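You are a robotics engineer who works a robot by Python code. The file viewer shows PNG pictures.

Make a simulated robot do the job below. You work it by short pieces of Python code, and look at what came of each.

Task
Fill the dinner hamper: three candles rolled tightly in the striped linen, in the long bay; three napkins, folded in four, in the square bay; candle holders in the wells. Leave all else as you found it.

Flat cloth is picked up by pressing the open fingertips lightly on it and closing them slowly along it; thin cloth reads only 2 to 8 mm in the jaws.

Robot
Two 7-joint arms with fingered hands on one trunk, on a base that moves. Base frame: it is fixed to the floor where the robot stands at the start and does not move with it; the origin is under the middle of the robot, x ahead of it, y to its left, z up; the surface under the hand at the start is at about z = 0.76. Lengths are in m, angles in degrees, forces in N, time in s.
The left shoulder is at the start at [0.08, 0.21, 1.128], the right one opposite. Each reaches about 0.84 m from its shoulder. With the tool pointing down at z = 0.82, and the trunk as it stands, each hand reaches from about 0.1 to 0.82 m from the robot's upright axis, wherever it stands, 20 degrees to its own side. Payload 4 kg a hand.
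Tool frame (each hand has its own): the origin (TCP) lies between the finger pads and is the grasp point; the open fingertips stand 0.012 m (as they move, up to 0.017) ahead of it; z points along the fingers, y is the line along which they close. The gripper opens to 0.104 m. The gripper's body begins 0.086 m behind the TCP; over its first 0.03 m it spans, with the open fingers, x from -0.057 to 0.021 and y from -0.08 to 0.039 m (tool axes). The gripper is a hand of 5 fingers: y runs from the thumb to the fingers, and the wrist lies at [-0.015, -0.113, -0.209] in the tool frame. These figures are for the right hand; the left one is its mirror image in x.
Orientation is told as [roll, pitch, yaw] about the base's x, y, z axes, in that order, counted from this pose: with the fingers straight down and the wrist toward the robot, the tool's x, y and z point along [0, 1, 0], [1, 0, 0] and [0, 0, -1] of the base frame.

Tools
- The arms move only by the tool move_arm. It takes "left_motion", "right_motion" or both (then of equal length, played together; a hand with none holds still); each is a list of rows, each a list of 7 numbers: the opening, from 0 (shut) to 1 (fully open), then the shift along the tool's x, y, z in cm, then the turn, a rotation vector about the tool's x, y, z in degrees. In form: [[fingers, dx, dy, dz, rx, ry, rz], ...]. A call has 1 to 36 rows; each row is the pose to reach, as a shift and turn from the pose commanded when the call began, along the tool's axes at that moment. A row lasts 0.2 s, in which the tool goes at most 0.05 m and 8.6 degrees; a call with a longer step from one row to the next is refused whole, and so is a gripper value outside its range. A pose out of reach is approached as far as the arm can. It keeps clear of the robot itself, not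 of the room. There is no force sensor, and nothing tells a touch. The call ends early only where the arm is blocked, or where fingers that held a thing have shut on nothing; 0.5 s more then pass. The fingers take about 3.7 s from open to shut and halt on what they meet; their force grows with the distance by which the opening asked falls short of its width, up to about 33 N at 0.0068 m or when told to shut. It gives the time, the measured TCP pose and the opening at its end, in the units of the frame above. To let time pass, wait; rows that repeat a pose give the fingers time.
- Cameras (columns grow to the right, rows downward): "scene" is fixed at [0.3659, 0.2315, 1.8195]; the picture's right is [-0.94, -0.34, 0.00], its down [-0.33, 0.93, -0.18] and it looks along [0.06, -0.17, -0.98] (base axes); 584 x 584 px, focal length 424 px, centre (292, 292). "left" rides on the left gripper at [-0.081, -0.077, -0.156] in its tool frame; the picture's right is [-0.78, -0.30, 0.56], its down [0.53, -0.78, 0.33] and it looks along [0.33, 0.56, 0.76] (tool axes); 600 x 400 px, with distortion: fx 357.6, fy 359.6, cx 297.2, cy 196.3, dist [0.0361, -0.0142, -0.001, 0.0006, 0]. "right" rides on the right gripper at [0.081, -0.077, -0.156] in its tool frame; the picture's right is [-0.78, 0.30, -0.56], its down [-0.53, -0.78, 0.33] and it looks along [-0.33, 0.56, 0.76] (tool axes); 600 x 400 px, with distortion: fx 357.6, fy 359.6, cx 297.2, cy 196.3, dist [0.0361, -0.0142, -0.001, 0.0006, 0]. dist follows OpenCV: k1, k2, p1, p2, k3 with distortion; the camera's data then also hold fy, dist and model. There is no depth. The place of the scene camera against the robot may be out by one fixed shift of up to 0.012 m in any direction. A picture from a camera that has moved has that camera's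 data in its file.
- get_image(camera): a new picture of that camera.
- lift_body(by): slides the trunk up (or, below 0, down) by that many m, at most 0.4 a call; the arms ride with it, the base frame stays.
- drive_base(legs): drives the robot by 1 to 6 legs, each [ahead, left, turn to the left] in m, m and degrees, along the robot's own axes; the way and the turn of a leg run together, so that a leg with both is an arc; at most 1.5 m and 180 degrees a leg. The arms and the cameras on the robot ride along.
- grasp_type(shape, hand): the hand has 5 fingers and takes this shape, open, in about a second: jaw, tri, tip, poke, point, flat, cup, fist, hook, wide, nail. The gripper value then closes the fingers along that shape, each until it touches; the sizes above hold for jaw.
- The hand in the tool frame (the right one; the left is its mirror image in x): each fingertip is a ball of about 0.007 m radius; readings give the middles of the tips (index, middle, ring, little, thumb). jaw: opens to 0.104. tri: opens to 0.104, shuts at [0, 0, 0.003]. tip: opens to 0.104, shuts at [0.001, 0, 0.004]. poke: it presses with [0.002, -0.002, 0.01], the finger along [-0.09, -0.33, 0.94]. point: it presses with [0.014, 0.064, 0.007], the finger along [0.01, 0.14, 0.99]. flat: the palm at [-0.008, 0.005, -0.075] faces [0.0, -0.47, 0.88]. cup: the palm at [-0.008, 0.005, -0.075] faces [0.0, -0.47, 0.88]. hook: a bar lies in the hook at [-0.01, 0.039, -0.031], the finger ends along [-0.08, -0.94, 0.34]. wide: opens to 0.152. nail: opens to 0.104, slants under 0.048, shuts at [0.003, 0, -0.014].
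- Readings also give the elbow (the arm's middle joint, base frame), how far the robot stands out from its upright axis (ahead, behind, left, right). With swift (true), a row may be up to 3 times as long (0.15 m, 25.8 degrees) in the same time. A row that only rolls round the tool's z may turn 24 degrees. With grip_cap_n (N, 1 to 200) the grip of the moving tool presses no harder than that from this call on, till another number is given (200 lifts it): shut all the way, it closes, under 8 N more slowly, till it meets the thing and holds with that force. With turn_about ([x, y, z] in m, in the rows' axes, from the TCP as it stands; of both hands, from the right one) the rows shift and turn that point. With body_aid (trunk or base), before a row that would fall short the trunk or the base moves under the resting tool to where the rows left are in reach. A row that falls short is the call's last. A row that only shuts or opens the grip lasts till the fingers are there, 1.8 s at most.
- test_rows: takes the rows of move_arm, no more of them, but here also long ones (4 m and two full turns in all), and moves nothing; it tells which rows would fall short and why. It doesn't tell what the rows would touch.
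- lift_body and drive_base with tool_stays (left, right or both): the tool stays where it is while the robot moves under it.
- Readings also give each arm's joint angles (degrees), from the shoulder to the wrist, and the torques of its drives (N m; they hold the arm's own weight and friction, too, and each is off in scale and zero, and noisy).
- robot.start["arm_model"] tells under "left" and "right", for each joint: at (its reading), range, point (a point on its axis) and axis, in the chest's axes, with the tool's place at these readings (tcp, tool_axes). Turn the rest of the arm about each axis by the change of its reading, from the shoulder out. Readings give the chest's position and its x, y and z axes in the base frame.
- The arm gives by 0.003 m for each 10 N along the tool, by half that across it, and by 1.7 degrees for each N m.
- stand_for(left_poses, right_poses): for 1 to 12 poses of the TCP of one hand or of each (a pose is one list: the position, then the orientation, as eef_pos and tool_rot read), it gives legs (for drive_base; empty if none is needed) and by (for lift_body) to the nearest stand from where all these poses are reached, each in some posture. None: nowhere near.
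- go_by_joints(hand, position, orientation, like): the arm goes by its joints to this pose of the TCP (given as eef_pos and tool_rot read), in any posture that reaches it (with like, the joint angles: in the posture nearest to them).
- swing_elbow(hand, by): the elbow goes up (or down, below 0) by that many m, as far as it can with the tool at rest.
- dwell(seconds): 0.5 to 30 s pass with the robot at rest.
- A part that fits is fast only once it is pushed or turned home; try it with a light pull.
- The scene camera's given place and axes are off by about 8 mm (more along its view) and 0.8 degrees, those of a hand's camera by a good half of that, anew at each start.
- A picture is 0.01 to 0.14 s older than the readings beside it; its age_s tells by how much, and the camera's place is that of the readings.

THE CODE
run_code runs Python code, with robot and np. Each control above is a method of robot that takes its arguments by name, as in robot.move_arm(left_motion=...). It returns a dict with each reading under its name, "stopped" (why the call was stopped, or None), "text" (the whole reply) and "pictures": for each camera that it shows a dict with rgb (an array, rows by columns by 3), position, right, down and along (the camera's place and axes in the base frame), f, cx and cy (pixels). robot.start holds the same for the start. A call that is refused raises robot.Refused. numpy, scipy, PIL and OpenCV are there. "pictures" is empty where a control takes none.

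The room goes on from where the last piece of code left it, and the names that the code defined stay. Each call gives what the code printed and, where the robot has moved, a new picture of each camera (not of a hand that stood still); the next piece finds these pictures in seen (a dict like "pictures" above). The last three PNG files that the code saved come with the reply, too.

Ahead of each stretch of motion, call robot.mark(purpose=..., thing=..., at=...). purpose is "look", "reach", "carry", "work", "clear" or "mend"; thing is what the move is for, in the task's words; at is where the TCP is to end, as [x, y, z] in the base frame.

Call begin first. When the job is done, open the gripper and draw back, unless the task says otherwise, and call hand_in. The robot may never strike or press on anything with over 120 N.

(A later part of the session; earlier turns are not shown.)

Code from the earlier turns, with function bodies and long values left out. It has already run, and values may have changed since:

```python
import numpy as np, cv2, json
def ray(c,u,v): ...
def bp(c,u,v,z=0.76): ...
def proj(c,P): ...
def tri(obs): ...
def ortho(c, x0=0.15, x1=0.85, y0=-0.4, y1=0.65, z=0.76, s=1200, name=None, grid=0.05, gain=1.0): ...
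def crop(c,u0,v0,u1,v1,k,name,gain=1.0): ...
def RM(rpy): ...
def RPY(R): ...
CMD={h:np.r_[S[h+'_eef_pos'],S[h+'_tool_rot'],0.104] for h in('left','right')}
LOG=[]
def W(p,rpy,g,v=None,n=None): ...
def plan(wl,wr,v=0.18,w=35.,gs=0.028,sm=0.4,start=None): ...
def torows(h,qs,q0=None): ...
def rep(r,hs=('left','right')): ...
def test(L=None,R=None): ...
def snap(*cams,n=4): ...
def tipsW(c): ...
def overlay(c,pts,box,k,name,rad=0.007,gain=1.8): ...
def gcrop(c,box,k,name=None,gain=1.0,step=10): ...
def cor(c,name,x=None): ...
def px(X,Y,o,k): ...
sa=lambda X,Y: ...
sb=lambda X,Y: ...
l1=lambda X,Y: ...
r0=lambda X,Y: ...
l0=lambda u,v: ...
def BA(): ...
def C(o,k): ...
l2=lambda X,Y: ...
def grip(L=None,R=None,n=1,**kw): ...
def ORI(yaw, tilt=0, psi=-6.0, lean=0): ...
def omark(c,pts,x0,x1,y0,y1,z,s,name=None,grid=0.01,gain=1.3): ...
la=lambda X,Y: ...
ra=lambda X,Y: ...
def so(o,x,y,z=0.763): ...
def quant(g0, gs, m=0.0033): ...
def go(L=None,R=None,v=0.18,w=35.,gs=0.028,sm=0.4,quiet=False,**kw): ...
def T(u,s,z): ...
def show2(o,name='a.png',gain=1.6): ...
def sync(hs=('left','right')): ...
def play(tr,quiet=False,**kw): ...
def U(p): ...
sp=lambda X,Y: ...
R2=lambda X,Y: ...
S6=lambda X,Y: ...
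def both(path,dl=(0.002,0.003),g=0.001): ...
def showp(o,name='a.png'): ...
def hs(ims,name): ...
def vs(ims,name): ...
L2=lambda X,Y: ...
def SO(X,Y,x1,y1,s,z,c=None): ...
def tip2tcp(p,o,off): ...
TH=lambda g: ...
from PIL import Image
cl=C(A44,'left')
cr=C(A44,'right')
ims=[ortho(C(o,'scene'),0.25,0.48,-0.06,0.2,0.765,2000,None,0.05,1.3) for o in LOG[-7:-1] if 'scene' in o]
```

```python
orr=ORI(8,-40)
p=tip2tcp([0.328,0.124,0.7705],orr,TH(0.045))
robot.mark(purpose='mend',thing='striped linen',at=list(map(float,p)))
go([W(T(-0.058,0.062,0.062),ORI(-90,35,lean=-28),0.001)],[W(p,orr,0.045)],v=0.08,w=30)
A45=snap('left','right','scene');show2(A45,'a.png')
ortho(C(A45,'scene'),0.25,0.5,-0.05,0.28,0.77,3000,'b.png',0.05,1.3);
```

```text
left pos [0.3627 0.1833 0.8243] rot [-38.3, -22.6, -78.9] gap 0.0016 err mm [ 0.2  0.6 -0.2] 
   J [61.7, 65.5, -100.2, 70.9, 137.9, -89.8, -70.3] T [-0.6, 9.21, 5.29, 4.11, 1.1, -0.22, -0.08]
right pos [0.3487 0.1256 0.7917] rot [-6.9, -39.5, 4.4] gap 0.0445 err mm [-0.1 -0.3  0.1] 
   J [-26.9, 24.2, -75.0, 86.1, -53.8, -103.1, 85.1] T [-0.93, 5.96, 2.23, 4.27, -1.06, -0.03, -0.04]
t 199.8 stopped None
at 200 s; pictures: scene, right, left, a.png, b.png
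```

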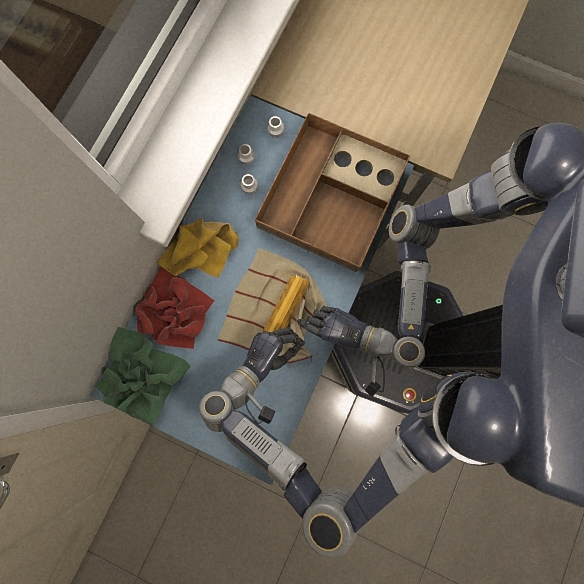

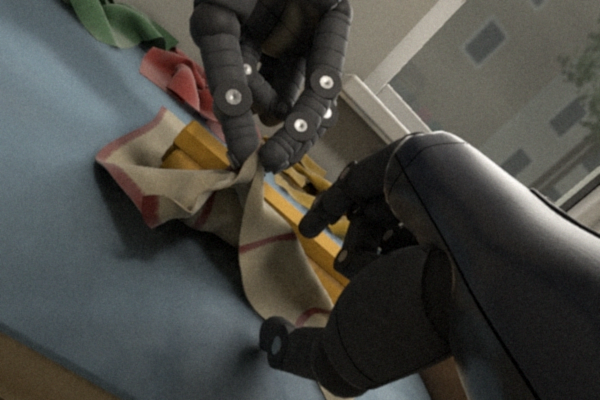

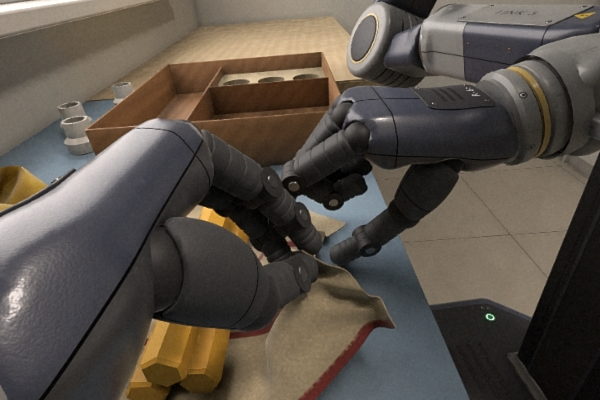

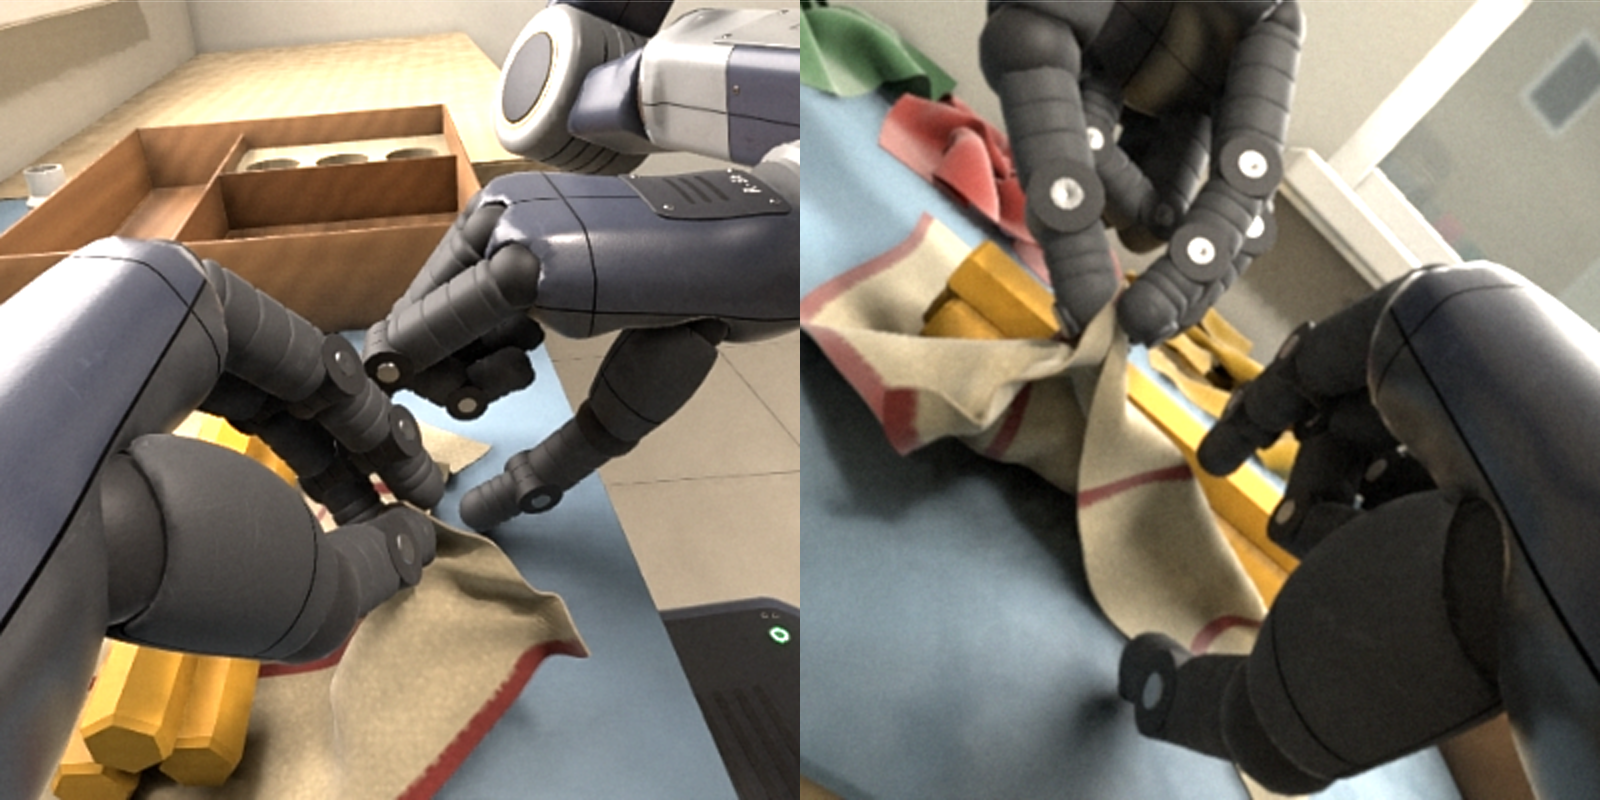

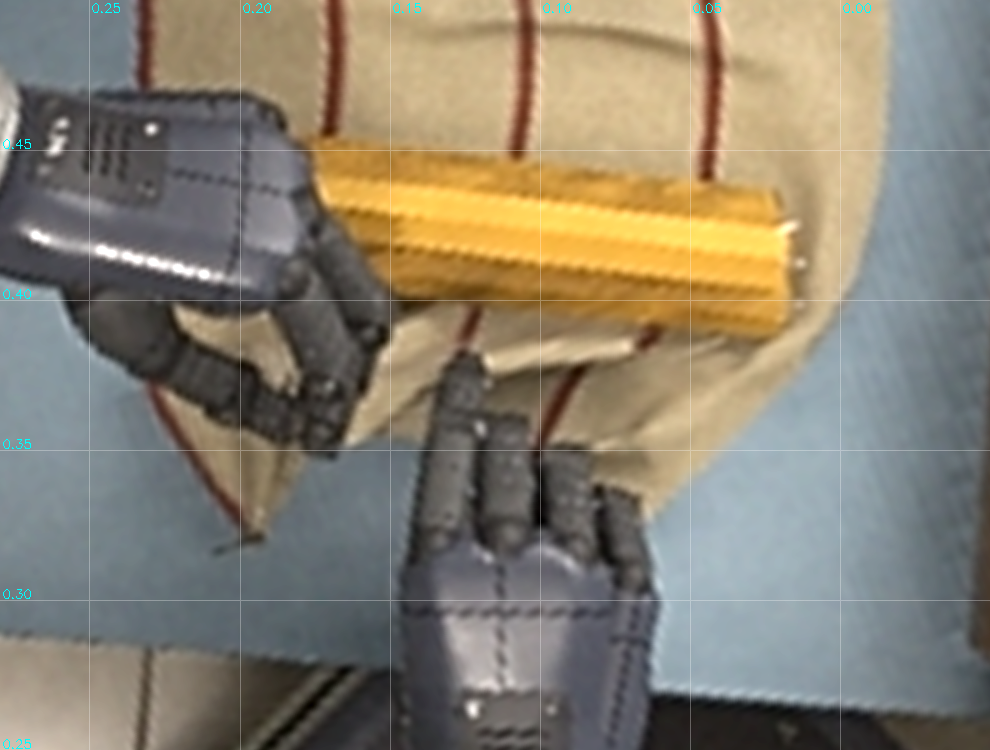

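```python
cl=C(A45,'left')
print('corner',bp(cl,343.5,221.5,0.763), 'pleat',bp(cl,325,234,0.765))
orr=ORI(90,0,lean=0)
robot.mark(purpose='mend',thing='striped linen',at=[0.322,0.065,0.815])
L=[W(T(-0.070,0.065,0.048),ORI(-90,22,lean=-28),0.001),W(T(-0.081,0.067,0.030),ORI(-90,10,lean=-28),0.001)]
R=[W([0.325,0.098,0.815],ORI(45,-18),0.05),W([0.322,0.065,0.812],orr,0.05)]
test(L,R)
go(L,R,v=0.10,w=40)
r=robot.grasp_type(shape='tri',hand='right');LAST=r;CMD['right'][6]=0.104
A46=snap('left','right','scene');show2(A46,'a.png')
ortho(C(A46,'right'),0.25,0.45,-0.05,0.22,0.7635,3500,'b.png',0.01,1.5);
print(r['text'][:600])
```

```text
corner [0.3136 0.0749 0.763 ] pleat [0.3329 0.0913 0.765 ]
every row is in reach
left fingertips at the last pose, as now bent (base frame): [[0.331, 0.183, 0.795], [0.348, 0.183, 0.791], [0.378, 0.22, 0.843], [0.39, 0.223, 0.844], [0.339, 0.193, 0.789]]
right fingertips at the last pose, as now bent (base frame): [[0.325, 0.095, 0.808], [0.33, 0.061, 0.859], [0.346, 0.055, 0.867], [0.356, 0.052, 0.874], [0.319, 0.035, 0.809]]
left pos [0.3402 0.1896 0.7925] rot [-11.1, -27.6, -90.9] gap 0.001 err mm [ 0.1 -0.5  0. ] 
   J [77.9, 60.5, -103.1, 85.1, 127.4, -81.0, -90.4] T [-0.21, 8.24, 5.11, 4.37, 1.16, -0.32, -0.03]
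right pos [0.3216 0.0646 0.8122] rot [0.0, -0.2, 83.9] gap 0.0484 err mm [-0.4 -0.4  0.2] 
   J [26.8, 42.9, -82.2, 110.7, 53.2, -73.7, -11.5] T [-0.8, 5.82, 4.03, 3.68, 0.01, 0.65, 0.01]
t 203.5 stopped None
time_s: 204.4
left_eef_pos: [0.3404, 0.1901, 0.7927]
left_tool_rot: [-11.2, -27.5, -90.8]
left_finger_gap: 0.001
left_shape: tri
left_fingertips: [[-0.0078, 0.0072, 0.0042], [0.0087, 0.0042, 0.0033], [0.025, -0.0032, -0.0655], [0.0371, -0.0068, -0.0697], [-0.001, -0.0052, 0.0018]]
left_joint angles: [77.9, 60.5, -103.0, 85.1, 127.4, -81.1, -90.4]
left_joint torques: [-0.43, 7.3, 4.91, 5.24, 1.09, -0.22, -0.05]
left_elbow: [0.116, 0.472, 0.983]
right_eef_pos: [0.3218, 0.0647, 0.8125]
right_tool_rot: [-0.1, -0.1, 83.9]
right_finger_gap: 0.0946
right_shape: tri
right_fingertips: [[0.0082, 0.0584,
at 205 s; pictures: scene, right, left, a.png, b.png
```

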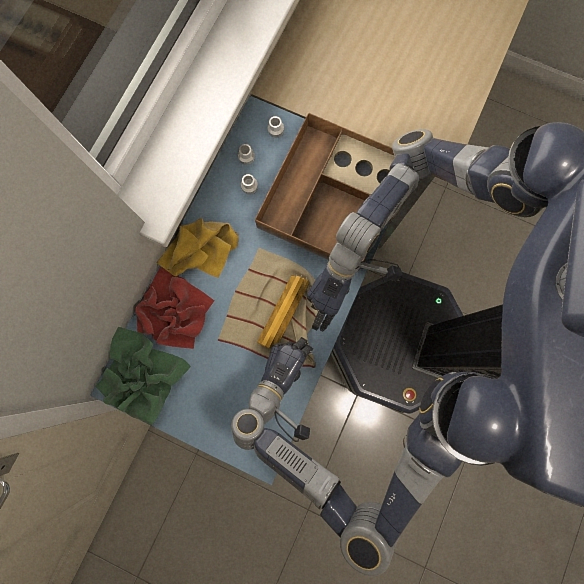

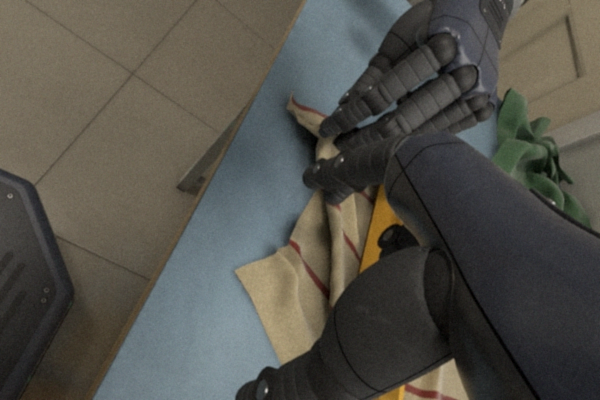

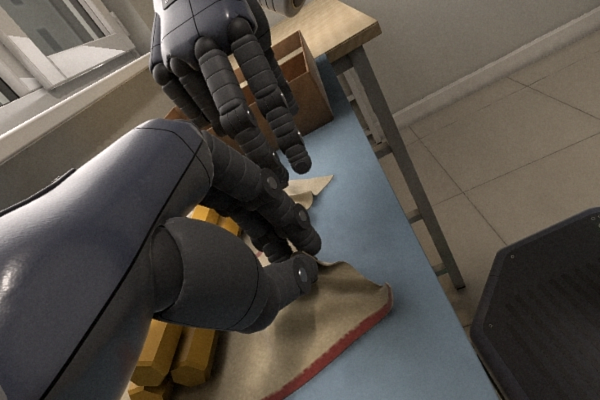

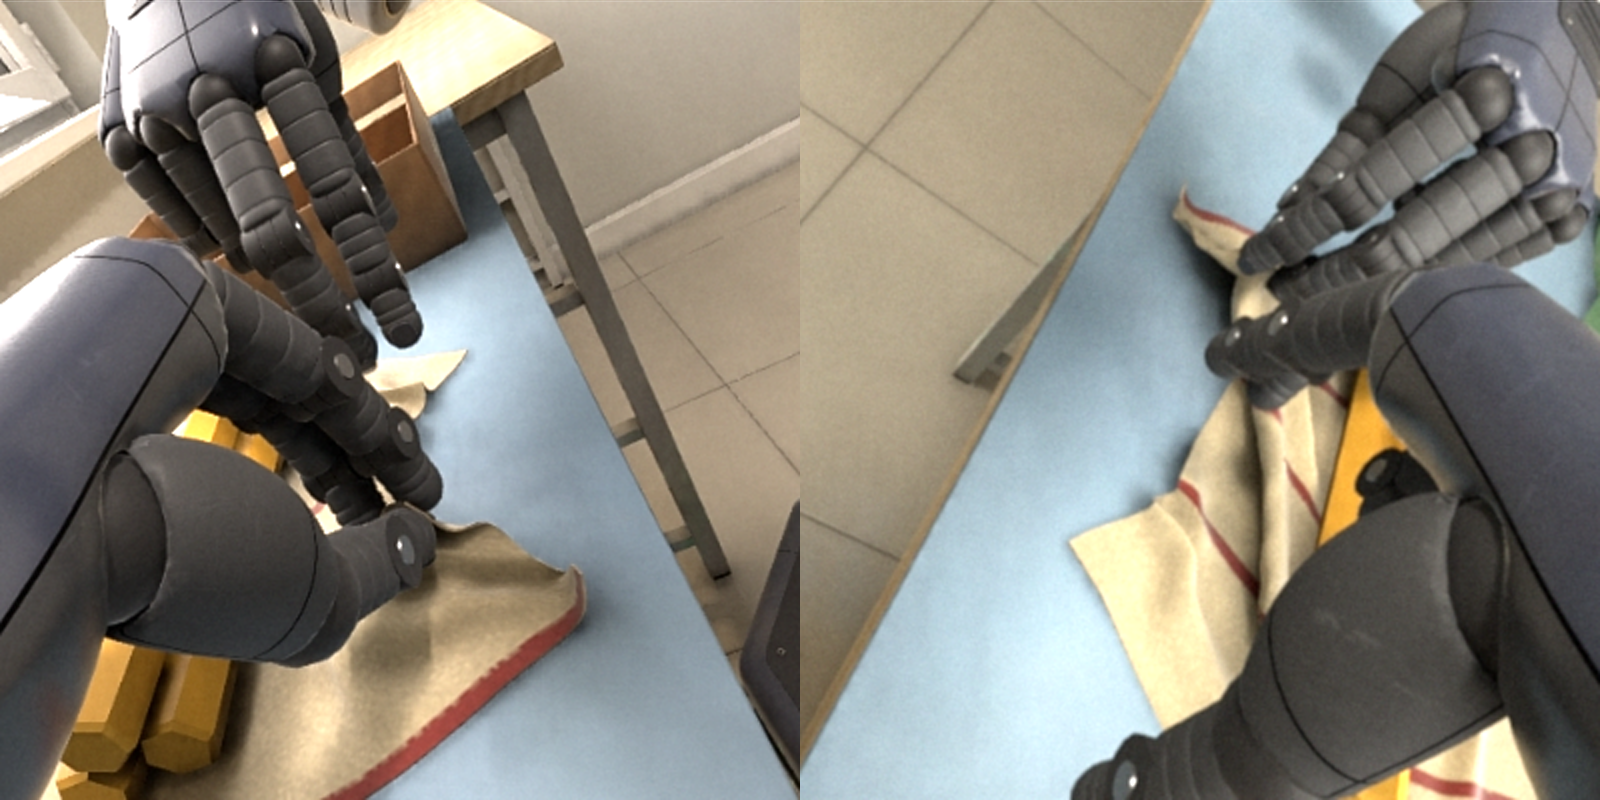

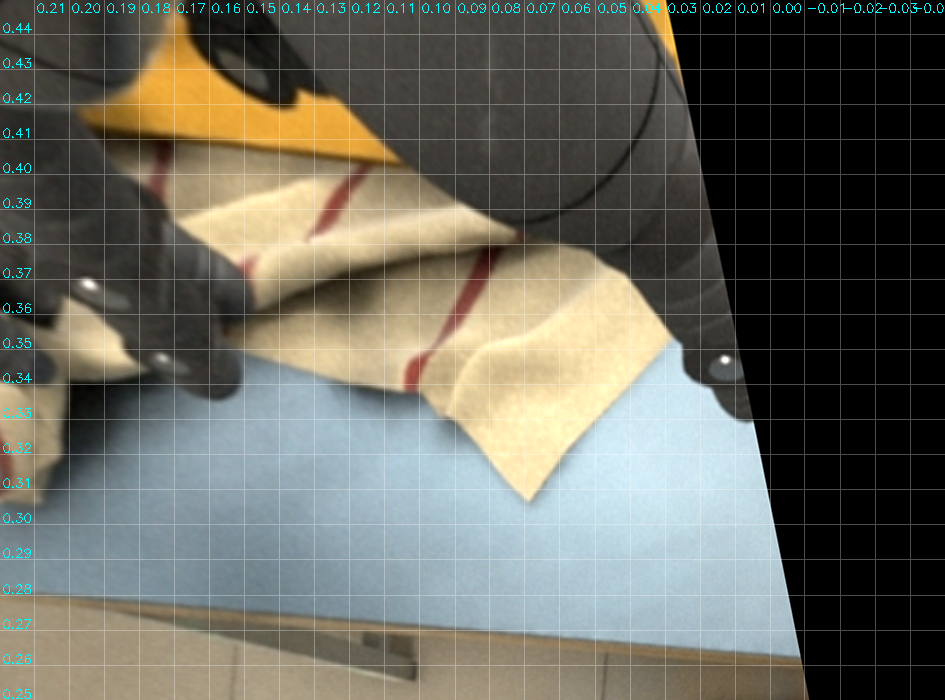

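```python
g=0.042
o1=ORI(90,0,lean=11);o2=ORI(90,0,lean=2)
th=lambda p,o: tip2tcp(p,o,np.array([0,-(g/2+0.007),0.002]))
robot.mark(purpose='work',thing='striped linen',at=[0.312,0.052,0.771])
l0=CMD['left'][:3].copy();ol=ORI(-90,10,lean=-28);l1=T(-0.083,0.047,0.024)
go([W(l0,ol,0.001)]*2,[W(th([0.323,0.079,0.782],o1),o1,g),W(th([0.323,0.079,0.7679],o1),o1,g,v=0.04)],v=0.1)
go([W(l1,ol,0.001)],[W(th([0.309,0.026,0.7681],o1),o1,g)],v=0.05)
A47=snap('left','right');show2(A47,'a.png')
ortho(C(A47,'right'),0.25,0.45,-0.05,0.22,0.7635,3500,'b.png',0.01,1.5);print(tipsW(A47['right']))
```

```text
left pos [0.34   0.1901 0.7928] rot [-11.1, -27.5, -90.9] gap 0.001 err mm [-0.1  0.   0.3] 
   J [77.9, 60.4, -103.1, 84.9, 127.4, -81.1, -90.5] T [-1.0, 7.04, 4.99, 4.63, 1.11, -0.25, -0.14]
right pos [0.3252 0.1056 0.7782] rot [0.2, -10.8, 83.9] gap 0.0408 err mm [-0.6 -0.4  3. ] 
   J [31.0, 34.0, -87.6, 104.5, 51.3, -58.0, -21.6] T [-0.95, 4.28, 2.66, 2.77, -0.1, 0.22, -0.06]
t 208.2 stopped None
left pos [0.3358 0.1707 0.7864] rot [-11.2, -27.6, -90.8] gap 0.001 err mm [-0.3  0.3 -0.1] 
   J [77.6, 58.6, -104.1, 86.9, 125.5, -78.4, -89.0] T [-1.33, 7.34, 4.86, 5.64, 1.15, -0.06, -0.01]
right pos [0.3115 0.0535 0.7786] rot [0.1, -10.9, 83.9] gap 0.0432 err mm [-0.3  0.5  3.2] 
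   J [50.8, 33.0, -99.2, 111.9, 54.8, -60.0, -28.4] T [-0.34, 4.11, 1.82, 2.24, -0.15, -0.19, -0.16]
t 210.3 stopped None
[[0.305  0.0821 0.7797]
 [0.3235 0.0802 0.78  ]
 [0.3349 0.0334 0.832 ]
 [0.3462 0.0308 0.8371]
 [0.3083 0.0248 0.7696]]
at 210 s; pictures: scene, right, left, a.png, b.png
```

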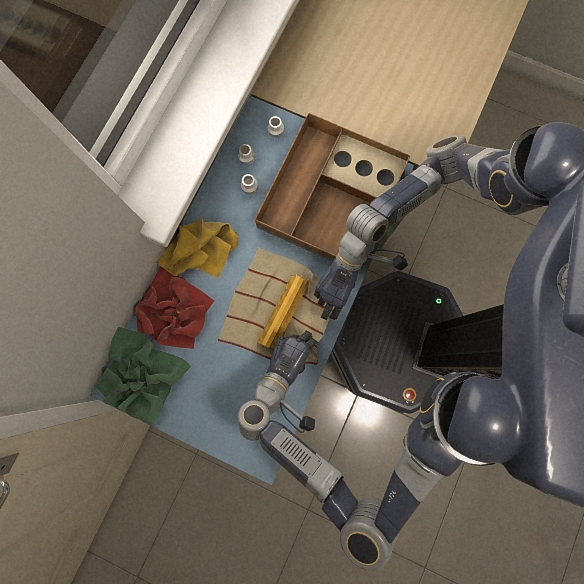

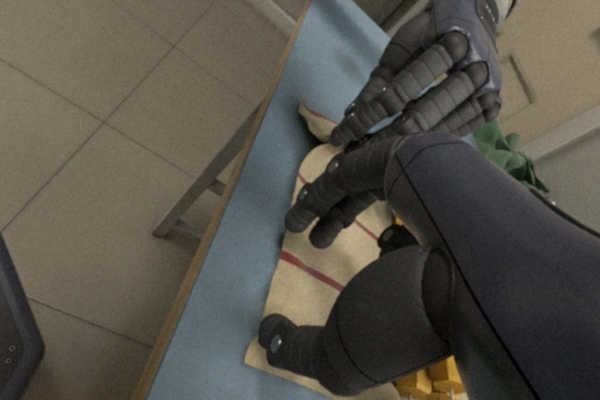

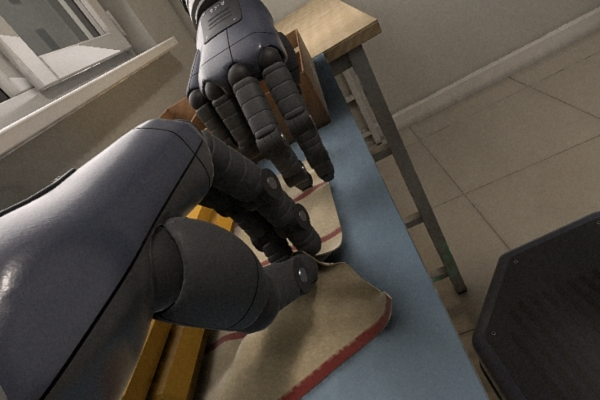

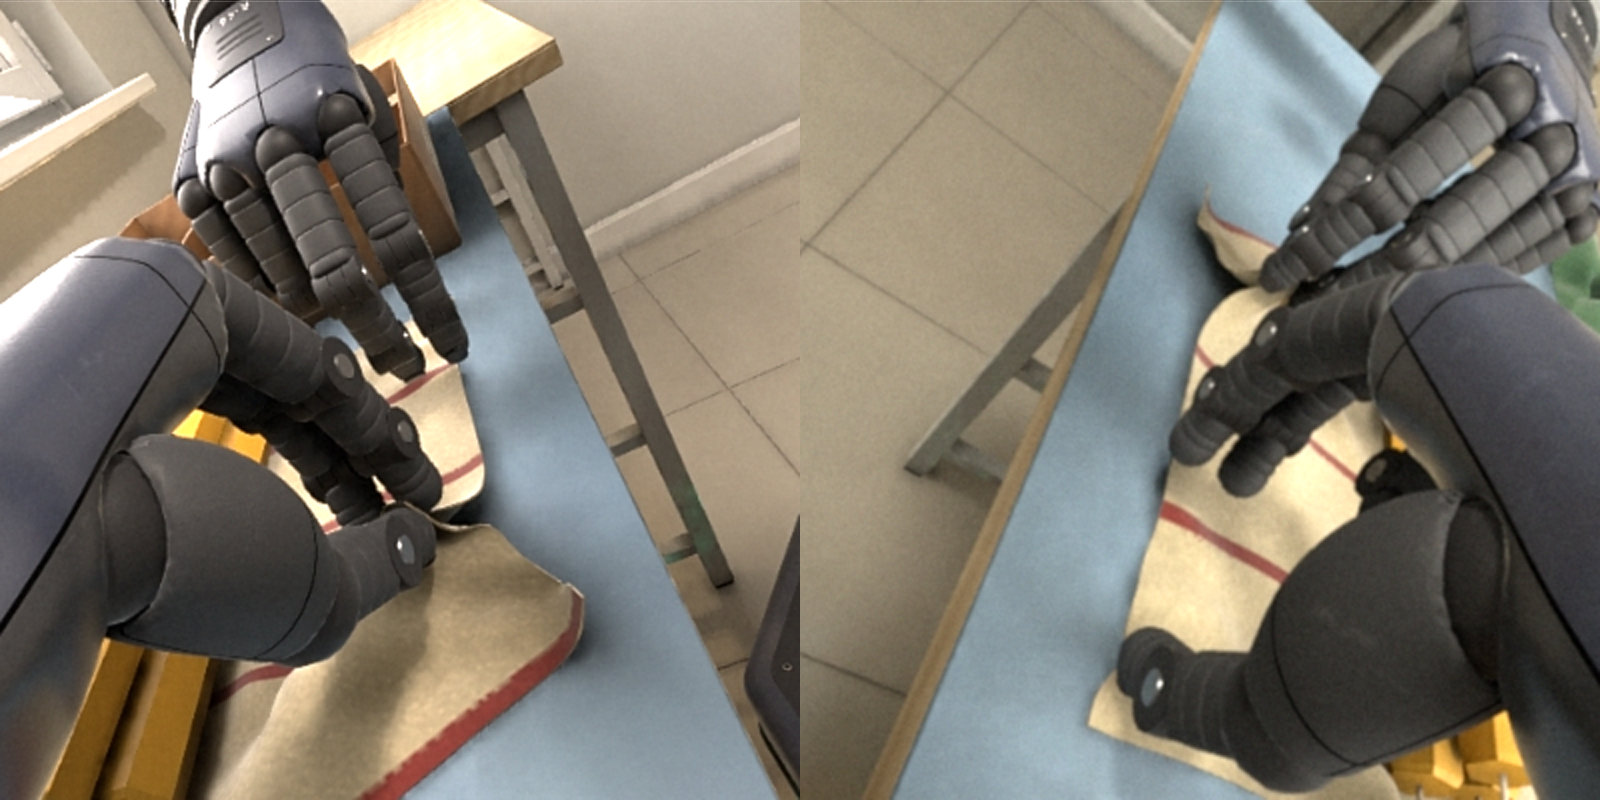

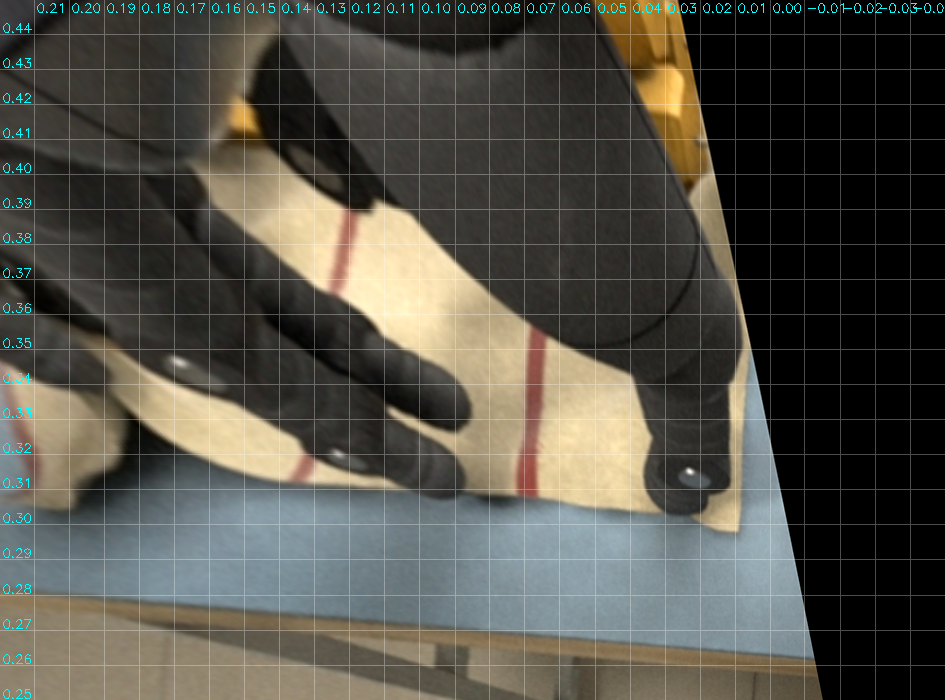

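```python
o2=ORI(88,0,lean=2);g=0.039
Ry=RM(o2)[:,1]
p0=np.array([0.3205,0.0505,0.7702])
robot.mark(purpose='reach',thing='striped linen',at=[0.3225,0.068,0.77])
go(None,[W([0.316,0.052,0.782],ORI(89,0,lean=6),g),W(p0+[0,0,0.005],o2,g),W(p0,o2,g,v=0.03)],v=0.06)
print(tipsW(snap('right',n=1)['right']))
go(None,[W(p0+Ry*0.017+[0,0,-0.0012],o2,0.001,n=9)],sm=0.0001,grip_cap_n=10)
A48=snap('left','right');showp(A48,'a.png');print(LAST['right_fingertips'])
```

```text
right pos [0.3204 0.0503 0.7735] rot [-0.2, -1.9, 82.1] gap 0.0377 err mm [-0.1 -0.2  3.3] 
   J [38.2, 36.0, -91.3, 110.0, 48.9, -68.0, -18.0] T [-0.4, 3.63, 2.33, 1.55, -0.34, 0.19, -0.16]
t 211.8 stopped None
[[0.315  0.0776 0.771 ]
 [0.3329 0.0748 0.7697]
 [0.344  0.038  0.8291]
 [0.3543 0.036  0.8356]
 [0.3158 0.0251 0.7698]]
right pos [0.3225 0.0666 0.7708] rot [0.1, -2.1, 82.1] gap 0.0101 err mm [-0.4 -0.7  1.2] 
   J [33.2, 35.9, -88.8, 107.6, 48.1, -67.1, -16.5] T [-0.38, 4.56, 2.91, 3.51, -0.04, 0.54, -0.11]
t 214.3 stopped None
[[0.0084, 0.0104, 0.0018], [-0.0084, 0.008, 0.0016], [-0.0238, -0.0044, -0.0663], [-0.037, -0.0048, -0.0706], [0.0008, -0.0038, 0.0002]]
at 214 s; pictures: scene, right, a.png
```

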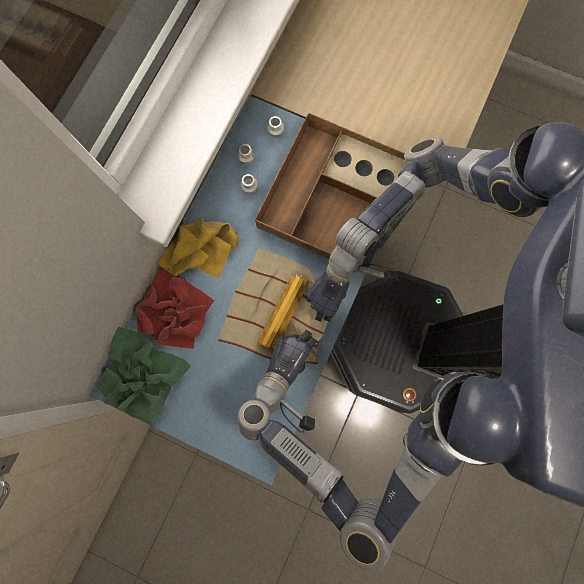

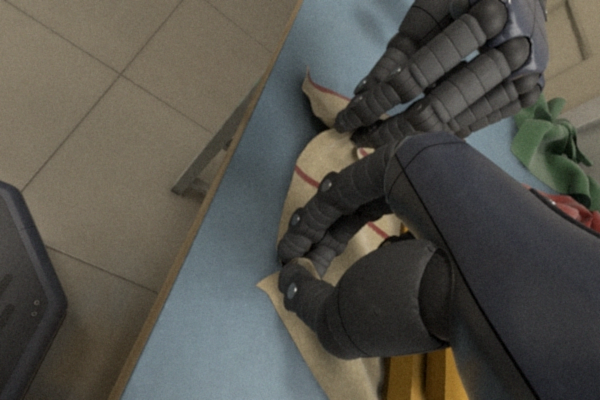

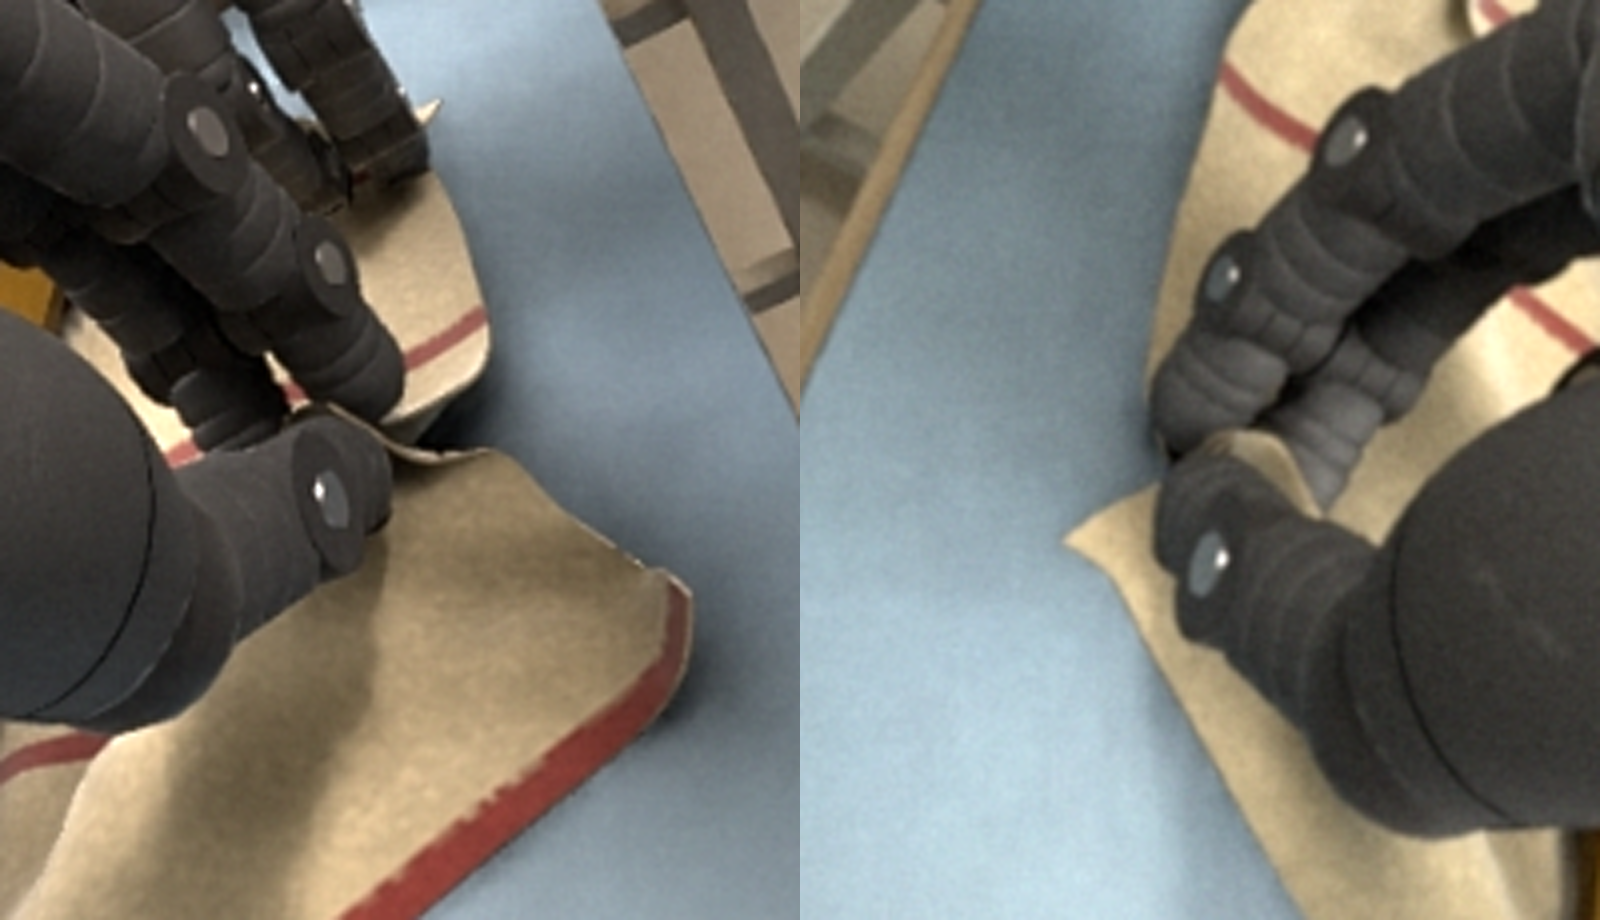

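```python
print(U(CMD['right'][:3]),U(CMD['left'][:3]))
sl,sr=0.046,-0.056
L=[W(T(-0.078,sl,0.034),ORI(-90,14,lean=-27),0.001),W(T(-0.058,sl,0.058),ORI(-90,22,lean=-25),0.001),W(T(-0.030,sl,0.070),ORI(-90,30,lean=-22),0.001)]
R=[W(T(-0.077,sr,0.027),ORI(89,8,lean=5),0.001),W(T(-0.055,sr,0.054),ORI(90,22,lean=9),0.001),W(T(-0.029,sr,0.066),ORI(90,33,lean=10),0.001)]
test(L,R)
for tl in (45,55,65):
    test([W(T(0.028,sl,0.048),ORI(-90,tl,lean=-20),0.001)],[W(T(0.022,sr,0.049),ORI(90,tl,lean=10),0.001)])
robot.mark(purpose='work',thing='striped linen',at=list(map(float,T(-0.029,sr,0.066))))
go(L,R,v=0.06,w=25)
A49=snap('left','right');show2(A49,'a.png')
```

```text
[-0.0854 -0.0569  0.0071] [-0.083  0.047  0.024]
every row is in reach
left fingertips at the last pose, as now bent (base frame): [[0.38, 0.156, 0.836], [0.395, 0.158, 0.827], [0.442, 0.186, 0.871], [0.455, 0.188, 0.868], [0.386, 0.168, 0.83]]
right fingertips at the last pose, as now bent (base frame): [[0.373, 0.073, 0.833], [0.387, 0.07, 0.823], [0.433, 0.041, 0.869], [0.445, 0.038, 0.866], [0.377, 0.058, 0.828]]
every row is in reach
left fingertips at the last pose, as now bent (base frame): [[0.439, 0.15, 0.815], [0.451, 0.152, 0.803], [0.509, 0.177, 0.835], [0.52, 0.179, 0.829], [0.443, 0.162, 0.809]]
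right fingertips at the last pose, as now bent (base frame): [[0.425, 0.068, 0.817], [0.436, 0.064, 0.805], [0.491, 0.035, 0.839], [0.502, 0.032, 0.834], [0.428, 0.053, 0.812]]
every row is in reach
left fingertips at the last pose, as now bent (base frame): [[0.44, 0.15, 0.816], [0.45, 0.152, 0.802], [0.512, 0.177, 0.824], [0.522, 0.179, 0.817], [0.443, 0.162, 0.809]]
right fingertips at the last pose, as now bent (base frame): [[0.426, 0.067, 0.818], [0.435, 0.064, 0.804], [0.494, 0.034, 0.828], [0.505, 0.031, 0.821], [0.428, 0.053, 0.812]]
left hand would fall short: row 1 (row 1: joint 5, 6 at its end (1 is at the shoulder); short by 0.008 m and 4.0 degrees; the last pose is in reach with the trunk moved by -0.15 m; with body_aid the robot looks for a place from which the rows are in reach)
left fingertips at the last pose, as now bent (base frame): [[0.441, 0.15, 0.817], [0.448, 0.153, 0.802], [0.513, 0.177, 0.813], [0.522, 0.179, 0.804], [0.443, 0.162, 0.81]]
right fingertips at the last pose, as now bent (base frame): [[0.427, 0.067, 0.819], [0.434, 0.065, 0.803], [0.496, 0.034, 0.816], [0.505, 0.031, 0.807], [0.428, 0.053, 0.812]]
left pos [0.3884 0.1633 0.8327] rot [-32.0, -19.0, -84.4] gap 0.0008 err mm [-0.3 -0.6  0.2] 
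   J [55.5, 68.2, -96.8, 71.4, 134.6, -87.1, -69.1] T [-0.29, 9.58, 5.79, 3.87, 1.16, -0.23, -0.16]
right pos [0.379  0.0626 0.829 ] rot [33.4, -8.4, 78.5] gap 0.0086 err mm [-0.   0.3  0.5] 
   J [22.6, 46.6, -66.3, 79.4, 93.4, -77.5, -27.7] T [-0.47, 7.6, 4.14, 4.0, 0.7, 0.46, -0.04]
t 216.8 stopped None
at 217 s; pictures: scene, right, left, a.png
```

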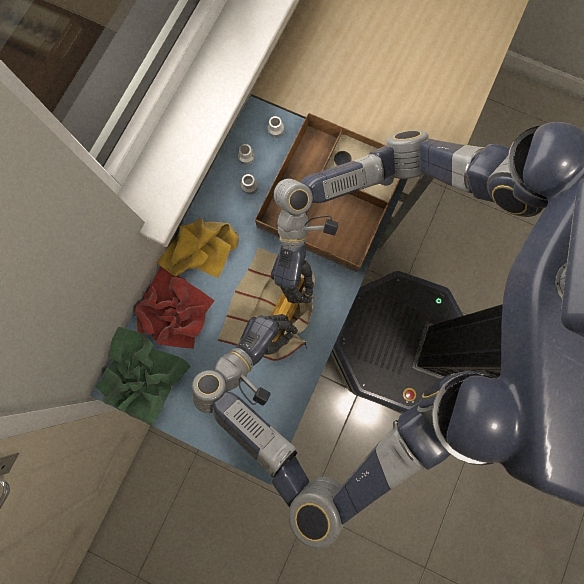

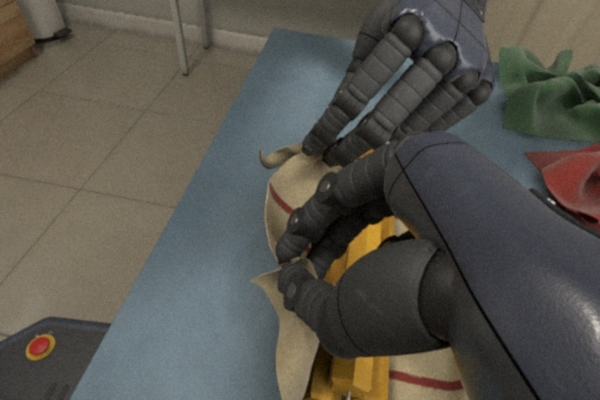

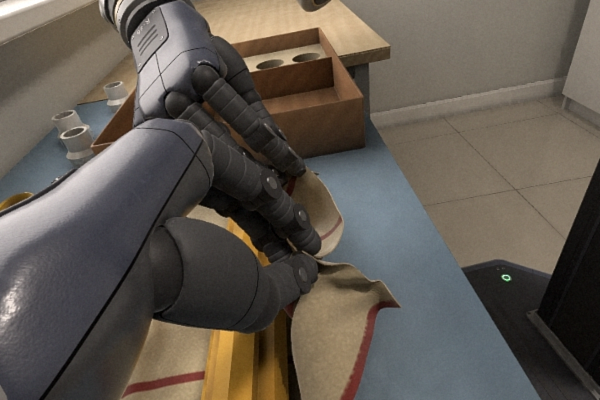

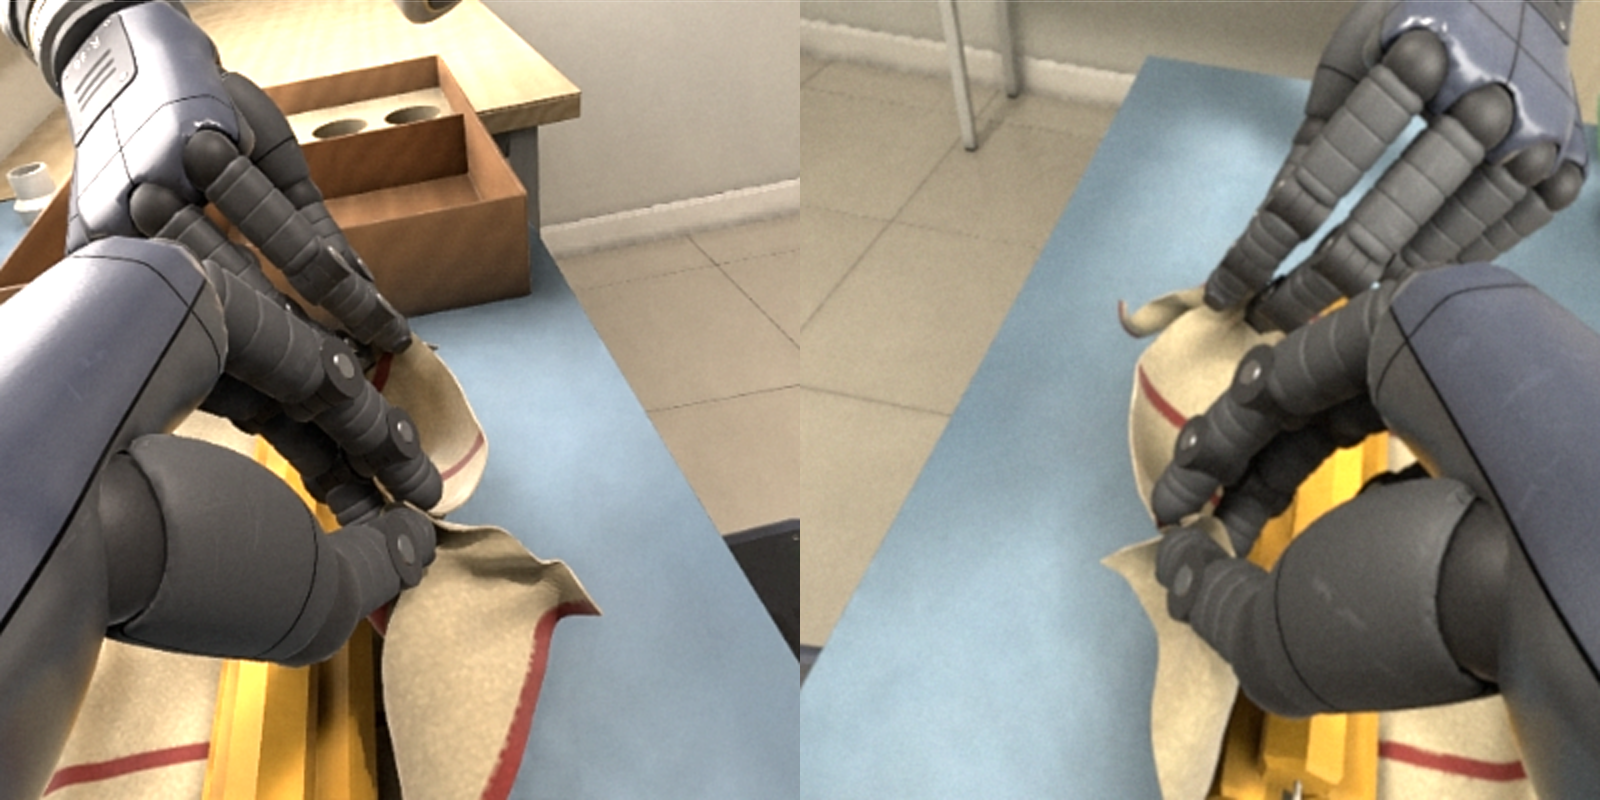

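```python
L=[W(T(-0.005,0.051,0.071),ORI(-98,42,lean=-18),0.001),W(T(0.018,0.054,0.060),ORI(-105,50,lean=-15),0.001)]
R=[W(T(-0.006,-0.058,0.065),ORI(92,45,lean=10),0.001),W(T(0.014,-0.060,0.056),ORI(94,55,lean=10),0.001)]
r=test(L,R)
if 'every row' in r['text']:
    robot.mark(purpose='work',thing='striped linen',at=list(map(float,T(0.014,-0.06,0.056))))
    go(L,R,v=0.05,w=25)
    A50=snap('left','right','scene');show2(A50,'a.png')
    ortho(C(A50,'scene'),0.3,0.58,-0.05,0.28,0.79,3000,'b.png',0.05,1.3);
```

```text
left hand would fall short: row 2 (row 2: joint 6 at its end (1 is at the shoulder); short by 0.004 m and 2.0 degrees; the last pose is in reach with the trunk moved by -0.1 m; with body_aid the robot looks for a place from which the rows are in reach)
left fingertips at the last pose, as now bent (base frame): [[0.428, 0.162, 0.828], [0.44, 0.159, 0.816], [0.503, 0.174, 0.844], [0.515, 0.173, 0.838], [0.435, 0.171, 0.82]]
right fingertips at the last pose, as now bent (base frame): [[0.416, 0.064, 0.825], [0.426, 0.061, 0.811], [0.487, 0.033, 0.835], [0.497, 0.031, 0.828], [0.42, 0.05, 0.819]]
at 217 s; pictures: scene
```

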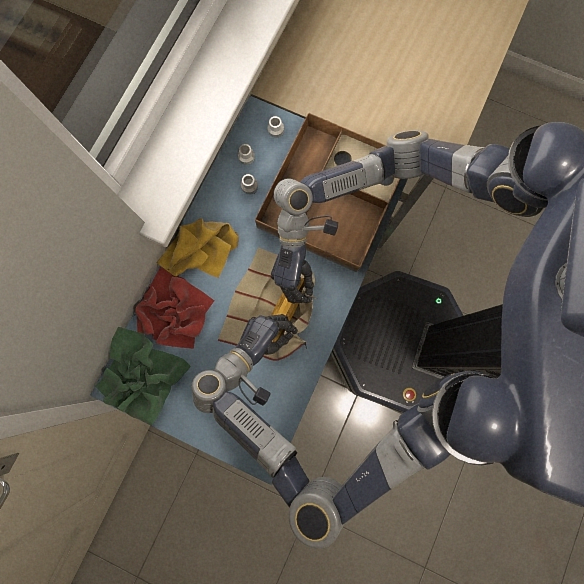

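```python
import io,contextlib
def ok(L=None,R=None):
    with contextlib.redirect_stdout(io.StringIO()):
        r=test(L,R)
    t=r['text'].split('\n')
    return 'OK' if 'every row' in r['text'] else ' | '.join(a[:170] for a in t if 'short' in a)
for yaw,tl,ln in [(-100,50,-20),(-100,55,-25),(-105,50,-25),(-110,50,-30),(-95,55,-20),(-110,45,-20),(-120,45,-30)]:
    print(yaw,tl,ln,ok([W(T(0.0,0.051,0.071),ORI(-96,42,lean=-22),0.001),W(T(0.018,0.054,0.060),ORI(yaw,tl,lean=ln),0.001),W(T(0.031,0.054,0.044),ORI(yaw,tl,lean=ln),0.001)]))
```

```text
-100 50 -20 left hand would fall short: row 3 (row 3: joint 5, 6 at its end (1 is at the shoulder); short by 0.006 m and 0.0 degrees; the last pose is in reach with the trunk moved b
-100 55 -25 left hand would fall short: row 3 (row 3: joint 5, 6 at its end (1 is at the shoulder); short by 0.019 m and 0.0 degrees; the last pose is in reach with the trunk moved b
-105 50 -25 left hand would fall short: row 3 (row 3: joint 5, 6 at its end (1 is at the shoulder); short by 0.02 m and 0.0 degrees; the last pose is in reach with the trunk moved by
-110 50 -30 left hand would fall short: row 2, 3 (row 2: joint 6 at its end (1 is at the shoulder); short by 0.003 m and 2.0 degrees; the last pose is in reach with the trunk moved b
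-95 55 -20 left hand would fall short: row 3 (row 3: joint 5, 6 at its end (1 is at the shoulder); short by 0.009 m and 0.0 degrees; the last pose is in reach with the trunk moved b
-110 45 -20 left hand would fall short: row 3 (row 3: joint 5, 6 at its end (1 is at the shoulder); short by 0.022 m and 0.0 degrees; the last pose is in reach with the trunk moved b
-120 45 -30 left hand would fall short: row 2, 3 (row 2: joint 5, 6 at its end (1 is at the shoulder); short by 0.007 m and 6.0 degrees; no clear posture reaches the last pose from h
at 217 s; pictures: scene
```

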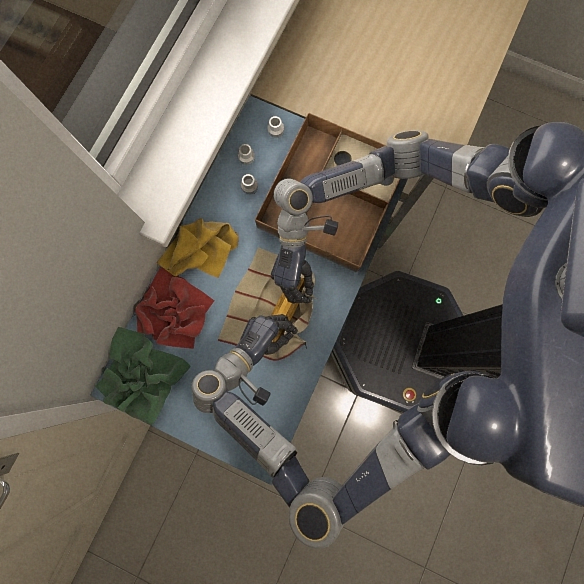

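```python
oL=ORI(-93,50,lean=-20);oR=ORI(93,55,lean=10)
L=[W(T(-0.005,0.051,0.071),ORI(-92,42,lean=-21),0.001),W(T(0.018,0.054,0.060),oL,0.001)]
R=[W(T(-0.006,-0.058,0.065),ORI(92,45,lean=10),0.001),W(T(0.014,-0.060,0.056),oR,0.001)]
s=ok(L+[W(T(0.031,0.054,0.044),oL,0.001)],R+[W(T(0.023,-0.06,0.047),oR,0.001)]);print(s)
if s=='OK':
    robot.mark(purpose='work',thing='striped linen',at=list(map(float,T(0.014,-0.06,0.056))))
    go(L,R,v=0.05,w=25)
    A50=snap('left','right','scene');show2(A50,'a.png')
    ortho(C(A50,'scene'),0.3,0.58,-0.05,0.28,0.79,3000,'b.png',0.05,1.3);
```

```text
OK
left pos [0.4372 0.1668 0.8222] rot [-51.2, -14.9, -82.7] gap 0.0008 err mm [-0.  -0.  -0.3] 
   J [30.9, 67.9, -95.0, 33.1, 141.6, -108.1, -68.2] T [0.07, 12.39, 3.65, 3.22, 1.01, -0.61, -0.08]
right pos [0.4213 0.0533 0.8185] rot [54.9, -8.1, 77.7] gap 0.0086 err mm [-0.1 -0.6  0. ] 
   J [8.5, 53.0, -57.3, 43.9, 110.5, -91.5, -38.5] T [-0.82, 10.72, 3.94, 3.79, 1.01, -0.22, -0.12]
t 218.7 stopped None
at 219 s; pictures: scene, right, left, a.png, b.png
```

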